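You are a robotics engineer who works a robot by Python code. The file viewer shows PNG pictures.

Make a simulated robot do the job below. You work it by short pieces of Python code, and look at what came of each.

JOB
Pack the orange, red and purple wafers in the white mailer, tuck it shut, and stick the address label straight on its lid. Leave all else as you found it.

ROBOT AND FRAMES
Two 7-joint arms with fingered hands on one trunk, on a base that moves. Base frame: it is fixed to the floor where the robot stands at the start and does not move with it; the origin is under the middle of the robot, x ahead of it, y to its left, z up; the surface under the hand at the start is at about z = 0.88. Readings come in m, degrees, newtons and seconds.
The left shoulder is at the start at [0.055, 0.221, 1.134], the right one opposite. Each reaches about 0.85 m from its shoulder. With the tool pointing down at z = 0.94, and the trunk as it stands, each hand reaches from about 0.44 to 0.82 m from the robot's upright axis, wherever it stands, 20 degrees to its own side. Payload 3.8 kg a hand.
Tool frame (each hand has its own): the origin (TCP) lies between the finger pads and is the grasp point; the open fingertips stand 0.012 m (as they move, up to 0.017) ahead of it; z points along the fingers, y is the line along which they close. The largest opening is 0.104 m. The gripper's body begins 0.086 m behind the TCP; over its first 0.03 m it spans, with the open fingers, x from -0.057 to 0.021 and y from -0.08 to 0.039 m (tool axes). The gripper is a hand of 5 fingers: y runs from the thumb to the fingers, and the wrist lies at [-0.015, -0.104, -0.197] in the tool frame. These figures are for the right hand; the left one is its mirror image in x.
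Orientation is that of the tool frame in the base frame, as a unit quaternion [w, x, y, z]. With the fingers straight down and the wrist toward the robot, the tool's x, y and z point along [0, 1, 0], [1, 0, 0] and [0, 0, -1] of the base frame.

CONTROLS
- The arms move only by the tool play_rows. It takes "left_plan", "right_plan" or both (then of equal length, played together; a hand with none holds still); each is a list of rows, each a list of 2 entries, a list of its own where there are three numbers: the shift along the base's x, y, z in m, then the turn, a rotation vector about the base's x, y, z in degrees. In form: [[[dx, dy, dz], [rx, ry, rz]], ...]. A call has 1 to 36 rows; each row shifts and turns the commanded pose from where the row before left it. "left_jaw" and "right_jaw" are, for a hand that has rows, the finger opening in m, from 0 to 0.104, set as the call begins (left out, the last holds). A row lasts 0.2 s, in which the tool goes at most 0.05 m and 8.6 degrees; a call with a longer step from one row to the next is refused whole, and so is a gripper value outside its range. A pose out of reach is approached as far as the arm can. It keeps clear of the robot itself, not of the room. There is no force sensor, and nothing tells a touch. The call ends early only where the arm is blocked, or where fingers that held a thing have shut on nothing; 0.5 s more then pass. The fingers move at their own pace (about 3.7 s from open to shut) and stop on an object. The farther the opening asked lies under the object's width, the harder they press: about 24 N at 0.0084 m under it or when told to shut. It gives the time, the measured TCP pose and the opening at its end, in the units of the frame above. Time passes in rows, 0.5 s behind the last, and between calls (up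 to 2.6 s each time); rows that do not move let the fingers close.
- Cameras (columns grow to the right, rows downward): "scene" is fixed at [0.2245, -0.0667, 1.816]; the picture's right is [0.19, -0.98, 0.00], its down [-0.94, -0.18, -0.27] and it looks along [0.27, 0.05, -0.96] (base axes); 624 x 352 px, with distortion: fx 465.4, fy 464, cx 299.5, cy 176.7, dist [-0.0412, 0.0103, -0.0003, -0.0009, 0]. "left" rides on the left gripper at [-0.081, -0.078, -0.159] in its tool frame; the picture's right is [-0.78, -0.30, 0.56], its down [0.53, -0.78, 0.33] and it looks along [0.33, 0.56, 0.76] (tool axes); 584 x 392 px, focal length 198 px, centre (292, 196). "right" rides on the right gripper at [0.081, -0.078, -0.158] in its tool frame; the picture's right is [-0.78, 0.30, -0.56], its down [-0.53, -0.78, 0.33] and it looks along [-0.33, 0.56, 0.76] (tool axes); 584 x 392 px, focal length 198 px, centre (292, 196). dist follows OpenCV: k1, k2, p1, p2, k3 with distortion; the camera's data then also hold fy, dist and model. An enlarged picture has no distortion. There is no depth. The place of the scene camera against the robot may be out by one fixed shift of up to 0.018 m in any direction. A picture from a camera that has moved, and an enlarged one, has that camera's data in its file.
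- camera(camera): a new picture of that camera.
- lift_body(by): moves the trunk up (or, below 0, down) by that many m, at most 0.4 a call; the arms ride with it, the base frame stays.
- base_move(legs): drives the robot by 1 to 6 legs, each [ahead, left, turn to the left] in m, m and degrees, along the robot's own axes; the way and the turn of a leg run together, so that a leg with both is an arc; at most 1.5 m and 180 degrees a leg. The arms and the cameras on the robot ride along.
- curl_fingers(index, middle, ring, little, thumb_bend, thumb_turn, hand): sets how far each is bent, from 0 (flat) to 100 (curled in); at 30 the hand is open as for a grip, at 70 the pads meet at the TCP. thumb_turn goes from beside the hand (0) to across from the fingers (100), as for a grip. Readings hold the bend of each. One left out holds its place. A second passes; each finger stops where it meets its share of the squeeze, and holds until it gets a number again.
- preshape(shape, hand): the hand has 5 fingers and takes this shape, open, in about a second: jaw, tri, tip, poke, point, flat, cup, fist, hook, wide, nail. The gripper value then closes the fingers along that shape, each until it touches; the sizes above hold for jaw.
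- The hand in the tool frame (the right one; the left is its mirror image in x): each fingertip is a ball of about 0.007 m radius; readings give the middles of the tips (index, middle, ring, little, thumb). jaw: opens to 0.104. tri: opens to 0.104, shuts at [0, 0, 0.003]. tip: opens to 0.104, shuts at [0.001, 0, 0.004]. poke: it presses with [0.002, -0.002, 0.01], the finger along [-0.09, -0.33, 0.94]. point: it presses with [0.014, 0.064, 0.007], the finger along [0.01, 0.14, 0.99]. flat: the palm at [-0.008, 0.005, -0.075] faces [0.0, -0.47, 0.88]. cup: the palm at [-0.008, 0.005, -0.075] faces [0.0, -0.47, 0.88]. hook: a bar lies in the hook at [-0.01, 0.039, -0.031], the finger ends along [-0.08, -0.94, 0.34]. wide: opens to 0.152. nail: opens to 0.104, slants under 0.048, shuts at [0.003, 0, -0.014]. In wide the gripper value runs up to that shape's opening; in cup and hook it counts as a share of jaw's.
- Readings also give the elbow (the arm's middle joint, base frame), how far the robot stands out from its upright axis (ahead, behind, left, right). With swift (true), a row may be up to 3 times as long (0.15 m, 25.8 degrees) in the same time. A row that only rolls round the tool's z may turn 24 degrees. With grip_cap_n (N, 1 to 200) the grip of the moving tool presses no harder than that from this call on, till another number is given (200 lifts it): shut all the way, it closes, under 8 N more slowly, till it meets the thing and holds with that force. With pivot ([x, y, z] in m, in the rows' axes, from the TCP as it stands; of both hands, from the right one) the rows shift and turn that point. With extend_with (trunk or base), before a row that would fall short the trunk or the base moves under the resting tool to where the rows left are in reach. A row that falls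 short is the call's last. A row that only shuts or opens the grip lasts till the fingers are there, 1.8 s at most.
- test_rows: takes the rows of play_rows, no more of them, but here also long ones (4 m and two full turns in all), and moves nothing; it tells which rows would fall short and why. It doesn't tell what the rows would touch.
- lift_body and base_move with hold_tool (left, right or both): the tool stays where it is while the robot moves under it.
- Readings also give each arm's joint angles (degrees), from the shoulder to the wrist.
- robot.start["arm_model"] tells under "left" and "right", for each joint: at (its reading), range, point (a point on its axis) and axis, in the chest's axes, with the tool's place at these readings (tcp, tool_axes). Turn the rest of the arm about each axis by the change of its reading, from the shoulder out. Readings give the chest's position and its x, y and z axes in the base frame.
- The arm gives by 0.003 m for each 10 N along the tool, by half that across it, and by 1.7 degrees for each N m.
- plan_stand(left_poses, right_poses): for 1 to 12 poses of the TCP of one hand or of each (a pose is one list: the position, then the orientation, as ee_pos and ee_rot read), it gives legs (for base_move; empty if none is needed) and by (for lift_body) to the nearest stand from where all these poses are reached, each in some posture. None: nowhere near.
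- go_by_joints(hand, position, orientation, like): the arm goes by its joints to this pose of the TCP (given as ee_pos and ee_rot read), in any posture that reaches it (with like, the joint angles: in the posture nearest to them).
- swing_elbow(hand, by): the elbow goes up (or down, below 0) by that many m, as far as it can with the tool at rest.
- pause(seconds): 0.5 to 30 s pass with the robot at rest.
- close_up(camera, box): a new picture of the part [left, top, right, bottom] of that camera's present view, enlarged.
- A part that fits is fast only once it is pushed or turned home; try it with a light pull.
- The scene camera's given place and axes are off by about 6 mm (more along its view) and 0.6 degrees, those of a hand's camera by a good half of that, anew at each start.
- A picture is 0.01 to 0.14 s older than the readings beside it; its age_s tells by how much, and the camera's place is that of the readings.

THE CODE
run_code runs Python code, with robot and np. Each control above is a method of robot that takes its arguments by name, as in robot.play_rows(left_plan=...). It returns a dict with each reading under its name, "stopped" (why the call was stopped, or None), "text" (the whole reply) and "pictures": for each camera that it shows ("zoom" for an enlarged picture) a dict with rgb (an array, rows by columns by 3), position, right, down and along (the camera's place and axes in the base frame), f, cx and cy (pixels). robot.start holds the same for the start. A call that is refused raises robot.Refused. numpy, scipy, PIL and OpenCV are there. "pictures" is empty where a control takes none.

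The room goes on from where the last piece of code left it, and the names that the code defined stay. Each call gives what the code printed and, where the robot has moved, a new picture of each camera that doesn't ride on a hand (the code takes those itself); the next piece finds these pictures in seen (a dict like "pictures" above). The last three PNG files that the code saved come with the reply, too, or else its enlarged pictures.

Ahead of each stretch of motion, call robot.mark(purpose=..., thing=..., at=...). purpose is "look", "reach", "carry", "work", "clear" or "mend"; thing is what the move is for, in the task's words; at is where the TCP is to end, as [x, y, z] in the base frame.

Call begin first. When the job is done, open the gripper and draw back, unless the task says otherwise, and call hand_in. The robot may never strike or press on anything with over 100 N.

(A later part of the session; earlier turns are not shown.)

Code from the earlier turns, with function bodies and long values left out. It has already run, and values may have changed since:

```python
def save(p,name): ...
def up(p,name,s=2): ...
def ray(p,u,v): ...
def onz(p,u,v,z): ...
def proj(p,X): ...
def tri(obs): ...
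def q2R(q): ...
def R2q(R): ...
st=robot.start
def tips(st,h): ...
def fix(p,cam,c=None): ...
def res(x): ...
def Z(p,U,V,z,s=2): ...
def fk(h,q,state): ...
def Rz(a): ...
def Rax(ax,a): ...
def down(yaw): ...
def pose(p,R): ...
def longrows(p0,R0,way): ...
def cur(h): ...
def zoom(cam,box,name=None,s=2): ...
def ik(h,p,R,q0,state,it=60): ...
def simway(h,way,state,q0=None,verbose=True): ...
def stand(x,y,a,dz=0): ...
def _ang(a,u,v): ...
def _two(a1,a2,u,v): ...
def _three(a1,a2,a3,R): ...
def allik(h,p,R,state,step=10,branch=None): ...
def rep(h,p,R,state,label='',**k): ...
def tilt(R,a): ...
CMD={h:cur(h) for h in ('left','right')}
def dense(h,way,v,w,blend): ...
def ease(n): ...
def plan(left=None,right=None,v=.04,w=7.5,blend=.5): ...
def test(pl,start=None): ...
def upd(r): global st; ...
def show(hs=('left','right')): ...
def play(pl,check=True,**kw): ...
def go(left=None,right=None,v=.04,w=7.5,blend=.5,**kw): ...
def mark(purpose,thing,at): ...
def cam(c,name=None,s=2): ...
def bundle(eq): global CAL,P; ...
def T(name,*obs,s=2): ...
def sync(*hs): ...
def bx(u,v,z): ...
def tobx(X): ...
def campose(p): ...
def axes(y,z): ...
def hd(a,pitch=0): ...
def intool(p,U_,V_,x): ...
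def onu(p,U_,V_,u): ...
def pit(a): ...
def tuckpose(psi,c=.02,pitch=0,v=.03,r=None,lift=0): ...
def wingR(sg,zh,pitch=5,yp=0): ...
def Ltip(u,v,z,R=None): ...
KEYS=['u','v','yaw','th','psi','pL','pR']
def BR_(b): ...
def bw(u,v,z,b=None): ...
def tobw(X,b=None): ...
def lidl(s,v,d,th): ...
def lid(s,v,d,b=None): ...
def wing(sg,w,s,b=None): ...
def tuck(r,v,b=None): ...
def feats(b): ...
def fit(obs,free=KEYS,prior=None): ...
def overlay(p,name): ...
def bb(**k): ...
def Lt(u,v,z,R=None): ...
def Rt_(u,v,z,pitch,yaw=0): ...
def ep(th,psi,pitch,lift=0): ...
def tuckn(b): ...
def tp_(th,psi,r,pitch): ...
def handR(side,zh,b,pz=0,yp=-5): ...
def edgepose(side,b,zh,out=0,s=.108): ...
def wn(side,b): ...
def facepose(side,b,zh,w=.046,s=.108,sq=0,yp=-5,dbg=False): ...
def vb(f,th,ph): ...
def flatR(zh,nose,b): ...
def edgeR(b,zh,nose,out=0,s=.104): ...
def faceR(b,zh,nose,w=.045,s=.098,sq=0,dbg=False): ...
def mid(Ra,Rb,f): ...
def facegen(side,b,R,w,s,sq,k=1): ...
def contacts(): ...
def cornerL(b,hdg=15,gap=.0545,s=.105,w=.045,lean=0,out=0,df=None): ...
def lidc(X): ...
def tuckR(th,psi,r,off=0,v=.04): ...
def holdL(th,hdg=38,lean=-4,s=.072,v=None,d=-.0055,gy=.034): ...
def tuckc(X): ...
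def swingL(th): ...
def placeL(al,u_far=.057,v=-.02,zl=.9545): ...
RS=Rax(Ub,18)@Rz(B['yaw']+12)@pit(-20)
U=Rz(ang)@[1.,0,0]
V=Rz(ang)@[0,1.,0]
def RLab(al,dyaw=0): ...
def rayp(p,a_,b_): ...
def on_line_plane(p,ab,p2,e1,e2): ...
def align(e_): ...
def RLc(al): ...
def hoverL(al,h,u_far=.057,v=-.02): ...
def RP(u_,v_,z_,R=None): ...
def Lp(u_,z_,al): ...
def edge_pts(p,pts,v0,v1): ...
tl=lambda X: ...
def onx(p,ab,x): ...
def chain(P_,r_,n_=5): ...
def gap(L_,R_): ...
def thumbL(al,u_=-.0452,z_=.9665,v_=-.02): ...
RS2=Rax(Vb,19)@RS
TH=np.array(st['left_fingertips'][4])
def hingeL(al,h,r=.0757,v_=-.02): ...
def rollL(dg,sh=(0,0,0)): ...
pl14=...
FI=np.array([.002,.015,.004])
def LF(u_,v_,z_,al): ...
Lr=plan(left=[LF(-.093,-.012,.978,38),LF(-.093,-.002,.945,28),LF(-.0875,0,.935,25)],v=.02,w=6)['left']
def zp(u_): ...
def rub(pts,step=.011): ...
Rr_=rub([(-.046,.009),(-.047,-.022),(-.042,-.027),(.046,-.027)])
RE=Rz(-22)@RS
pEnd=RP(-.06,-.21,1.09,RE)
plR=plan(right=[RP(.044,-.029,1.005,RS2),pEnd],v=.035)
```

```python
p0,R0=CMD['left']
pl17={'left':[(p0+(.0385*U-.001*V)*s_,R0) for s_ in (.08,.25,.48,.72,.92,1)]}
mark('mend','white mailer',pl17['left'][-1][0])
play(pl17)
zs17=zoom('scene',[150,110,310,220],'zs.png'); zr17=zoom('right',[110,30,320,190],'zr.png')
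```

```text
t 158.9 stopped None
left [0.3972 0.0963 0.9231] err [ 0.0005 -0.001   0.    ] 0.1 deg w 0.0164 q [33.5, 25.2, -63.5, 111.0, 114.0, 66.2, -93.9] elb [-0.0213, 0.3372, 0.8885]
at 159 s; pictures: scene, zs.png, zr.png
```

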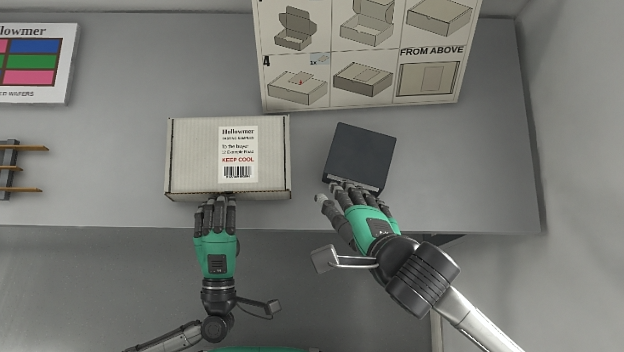

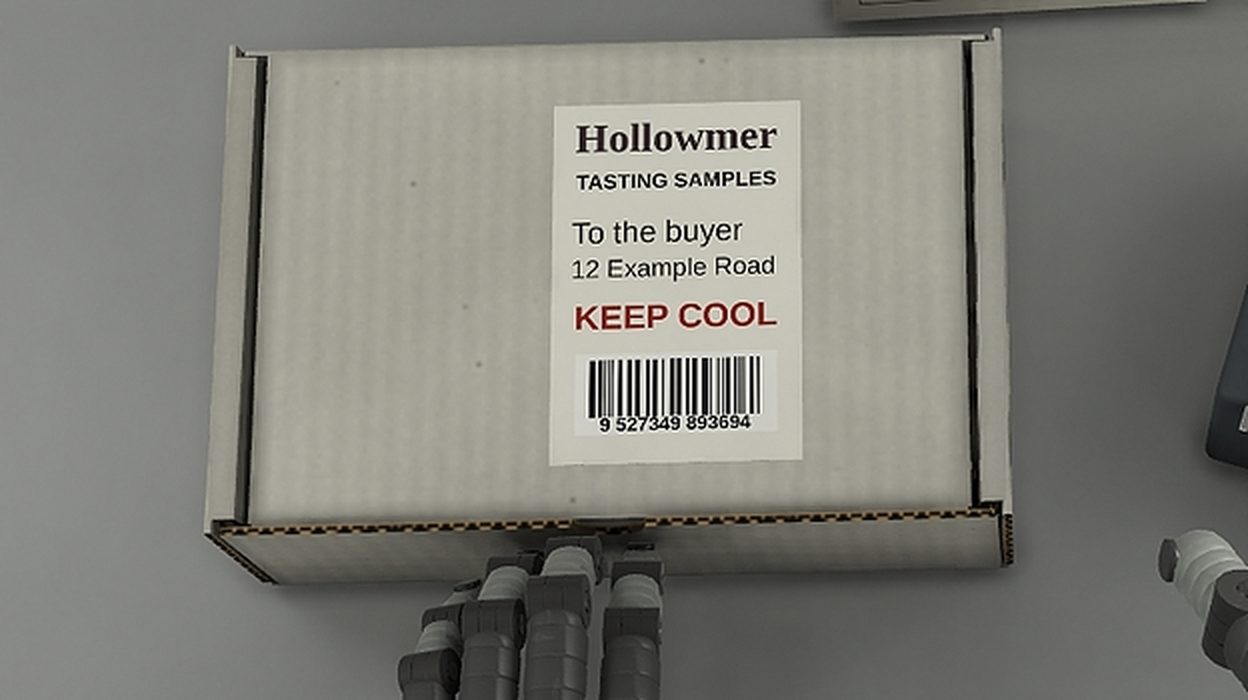

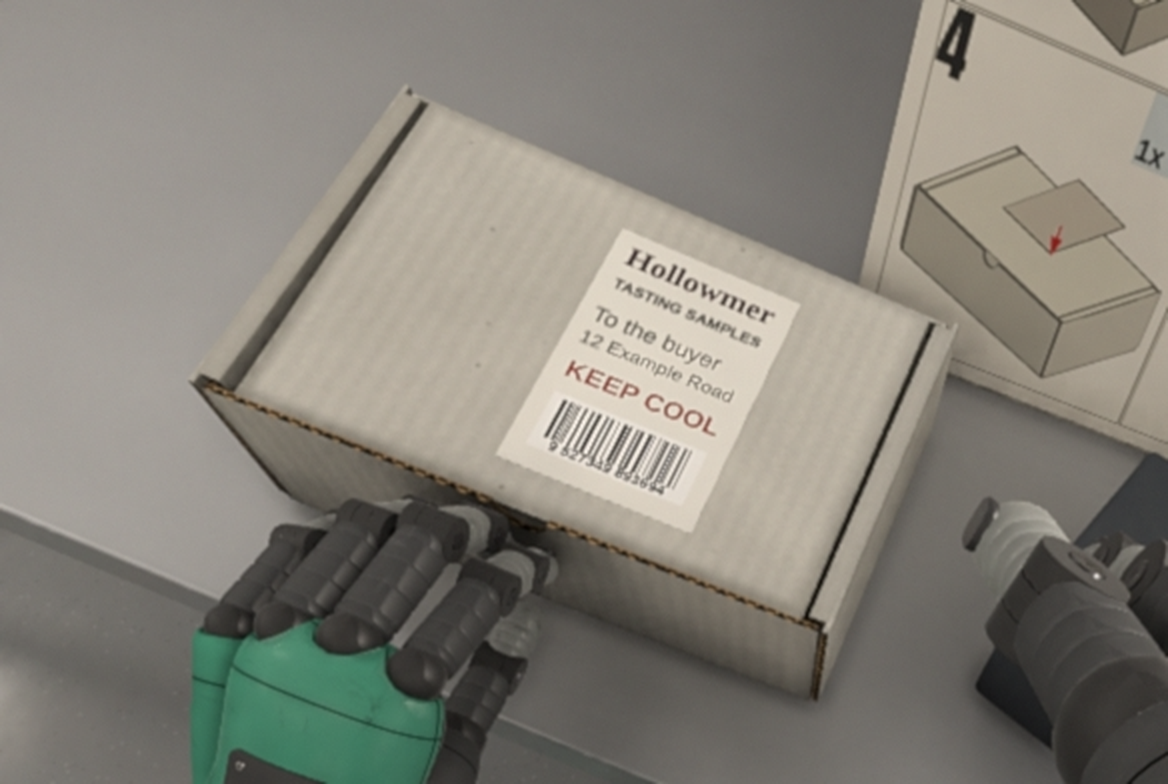

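```python
p0,R0=CMD['left']
pE=bx(-.135,.15,1.10)
plL=plan(left=[(p0-.045*U+[0,0,.035],R0),(pE,RLab(15))],v=.035)
print(len(plL['left']),test(plL))
mark('clear','white mailer',pE)
play(plL,left_jaw=.06)
zs18=zoom('scene',[150,105,310,215],'zs.png'); ps18=cam('scene','s.png')
p00=robot.start['pictures']['scene']; up(p00,'s0.png',2)
print(st['text'][:900])
```

```text
10 every row is in reach
t 161.4 stopped None
left [0.3305 0.2381 1.0998] err [-0.0014 -0.0029 -0.0002] 0.1 deg w 0.0585 q [32.0, 60.3, -42.6, 143.0, 132.3, 64.3, -93.5] elb [-0.085, 0.4706, 0.9959]
time: 161.4
left_ee_pos: [0.3305, 0.2381, 1.0998]
left_ee_rot: [0.389, 0.506, 0.611, 0.469]
left_width: 0.0585
left_shape: jaw
left_bend: [47.0, 47.0, 47.0, 47.0, 48.0, 100.0]
left_fingertips: [[-0.005, 0.0369, 0.0037], [0.0104, 0.0374, 0.0042], [0.0267, 0.0372, -0.0001], [0.0419, 0.04, -0.0135], [-0.0006, -0.0381, 0.004]]
left_joint angles: [32.0, 60.3, -42.6, 143.0, 132.3, 64.3, -93.5]
left_elbow: [-0.085, 0.4706, 0.9959]
right_ee_pos: [0.3268, -0.1068, 1.1058]
right_ee_rot: [-0.204, 0.648, 0.734, 0.001]
right_width: 0.0001
right_shape: flat
right_bend: [0.0, 0.0, 0.0, 1.0, 32.0, 0.0]
right_fingertips: [[0.0111, 0.0959, -0.024], [-0.0106, 0.1061, -0.0188], [-0.0318, 0.0974, -0.0241], [-0.054, 0.0752, -0.0365], [0.0409, 0.0564, -0.0473]]
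right_joint angles: [131.7, 66.8, -96.2, 116.1, -76.1, 80.0, -119.9]
right_elbow: [0.1139, -0.4545, 1.2087]
left joints allow a turn about the tool's z
at 161 s; pictures: scene, zs.png, s.png, s0.png
```

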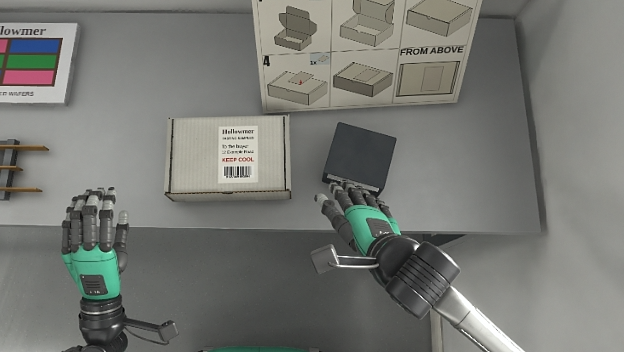

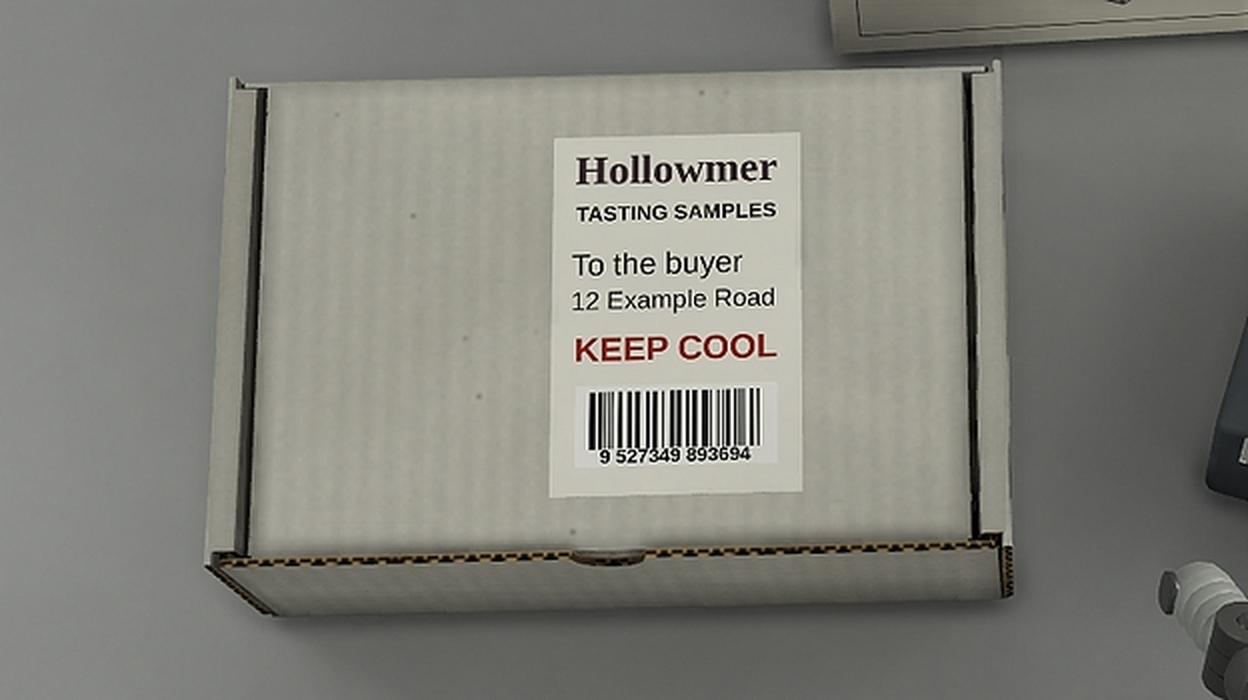

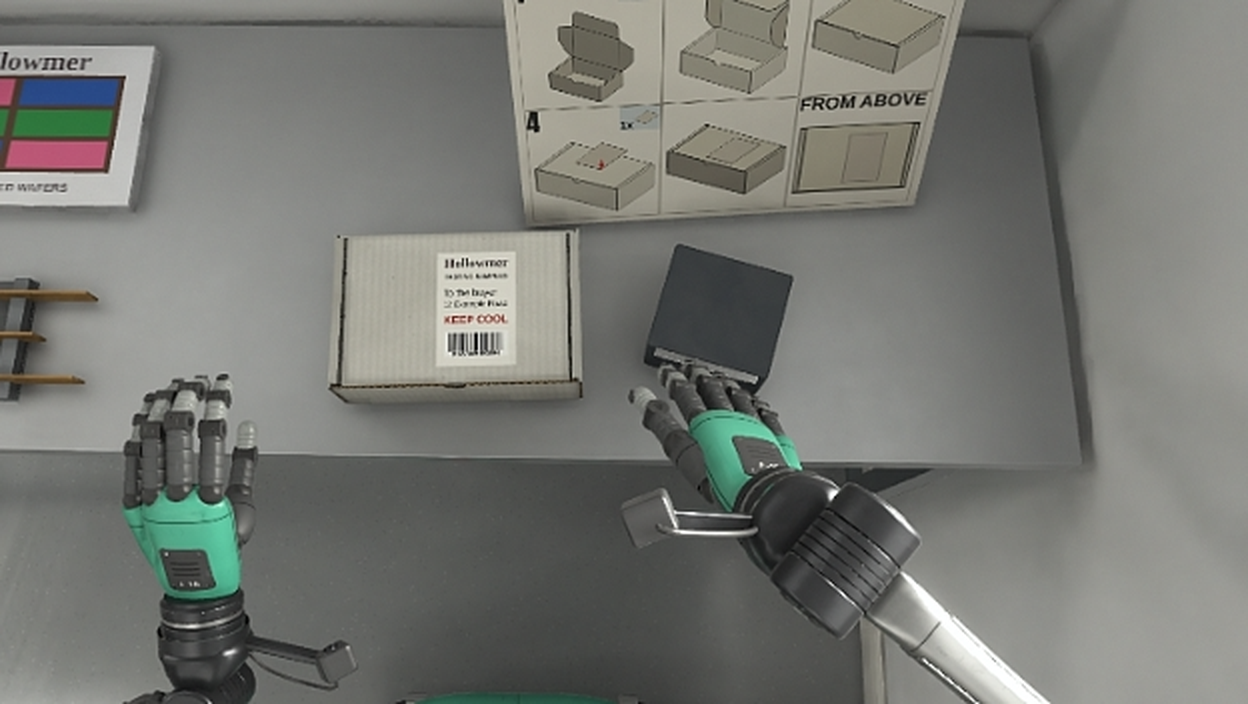

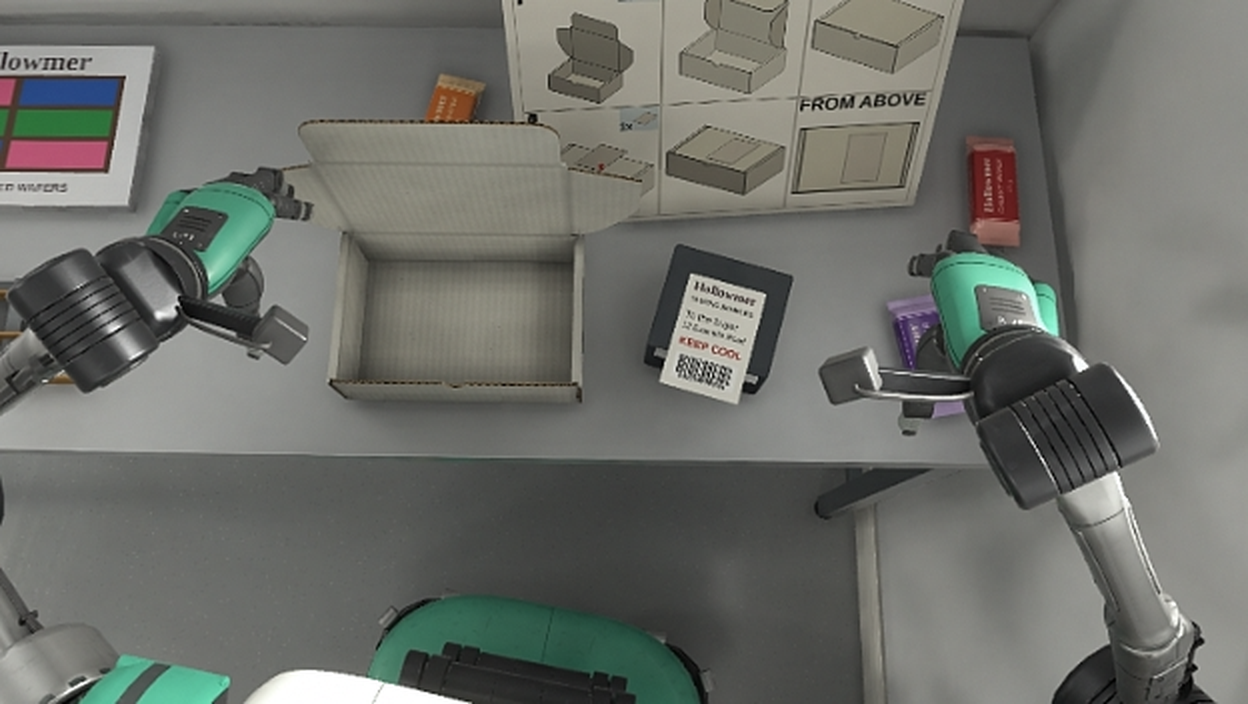

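```python
fit([(zs18,'FL',204,566),(zs18,'FR',1011,546),(zs18,'BL',230,79),(zs18,'BR',1000,61),(zs18,'FLb',265,614),(zs18,'FRb',1014,597)],free=KEYS[:3])
C4=[tobw(Z(zs18,*q_)) for q_ in ((554,138,.9548),(801,132,.9548),(803,491,.953),(549,497,.953))]
print(C4,np.mean(C4,axis=0))
e=(C4[0]+C4[1]-C4[2]-C4[3])/2; print('label skew',np.degrees(np.arctan2(e[1],e[0])))
zl19=cam('left','l.png'); zr19=zoom('right',[170,60,290,150],'zr.png')
```

```text
{'u': -0.0001, 'v': 0.0027, 'yaw': 2.5, 'th': -0.5, 'psi': 90, 'pL': 89.2, 'pR': 88} res mm [1.  1.  1.3 1.3 0.5 0.6]
[array([0.0561, 0.0189, 0.9548]), array([ 0.0562, -0.0577,  0.9548]), array([-0.0587, -0.058 ,  0.953 ]), array([-0.0587,  0.0182,  0.953 ])] [-0.0013 -0.0196  0.9539]
label skew 0.24331246674382973
at 161 s; pictures: l.png, zr.png
```

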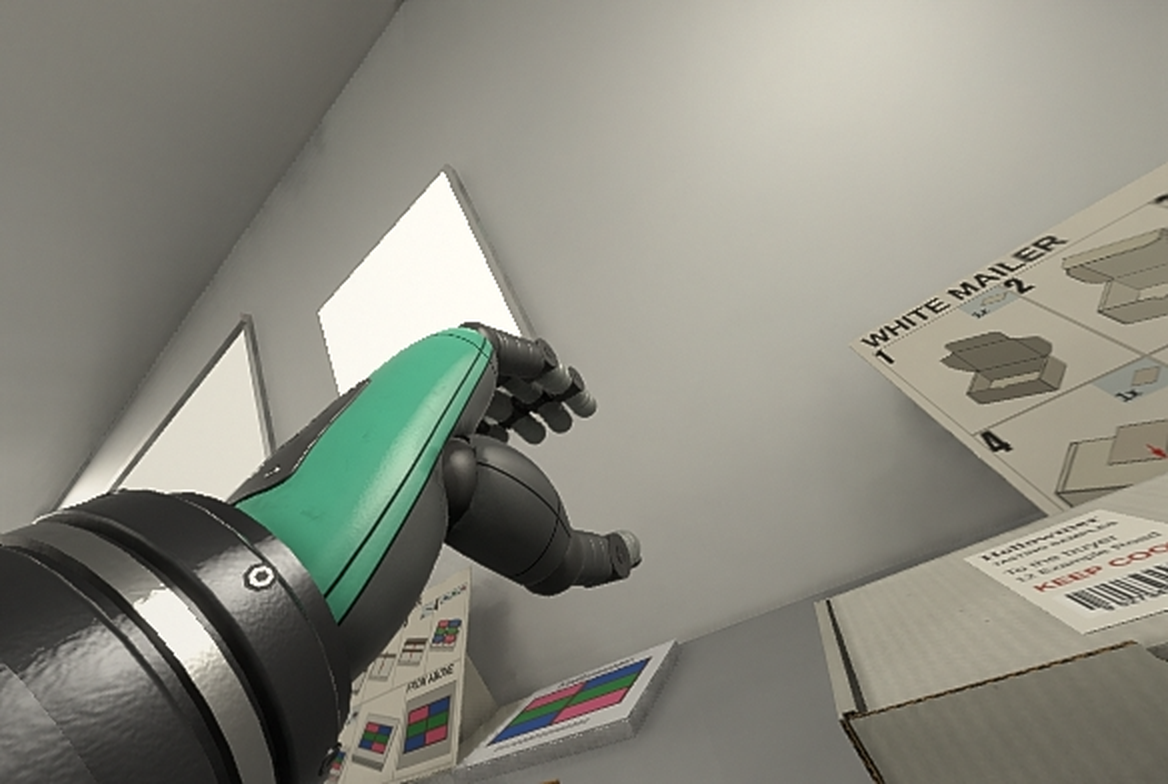

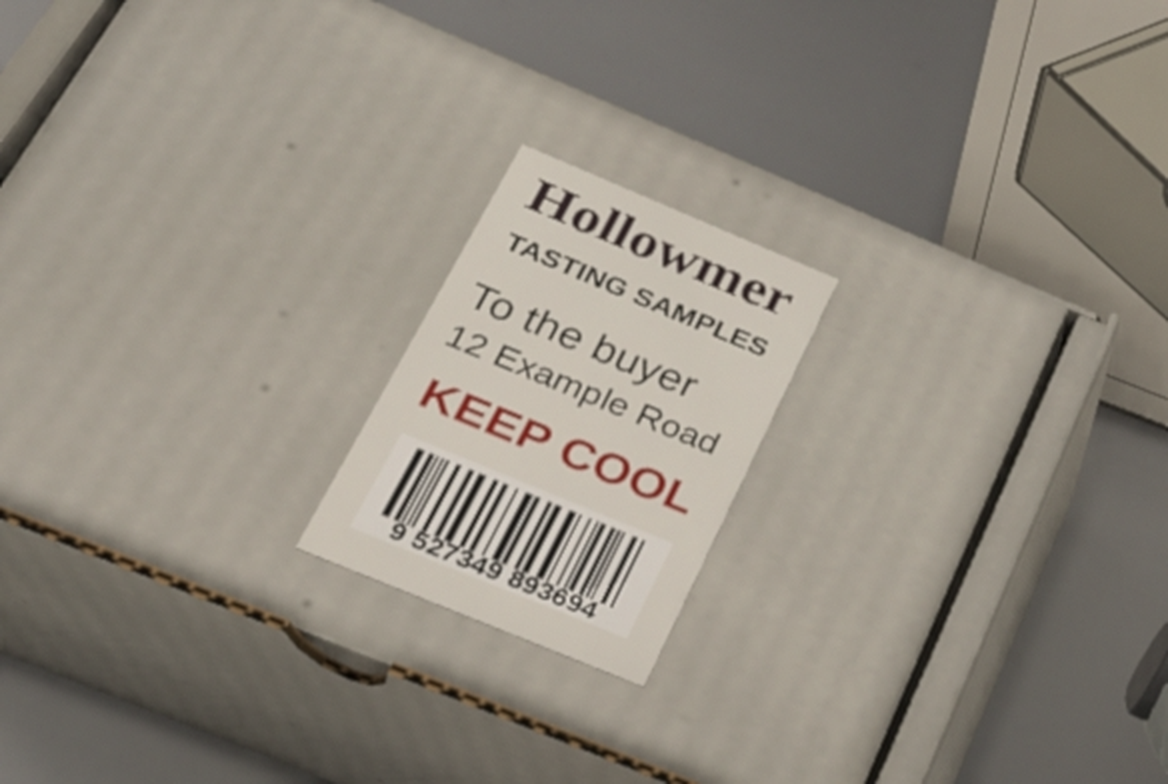

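Request:
hand_in()

```text
Handed in.
```

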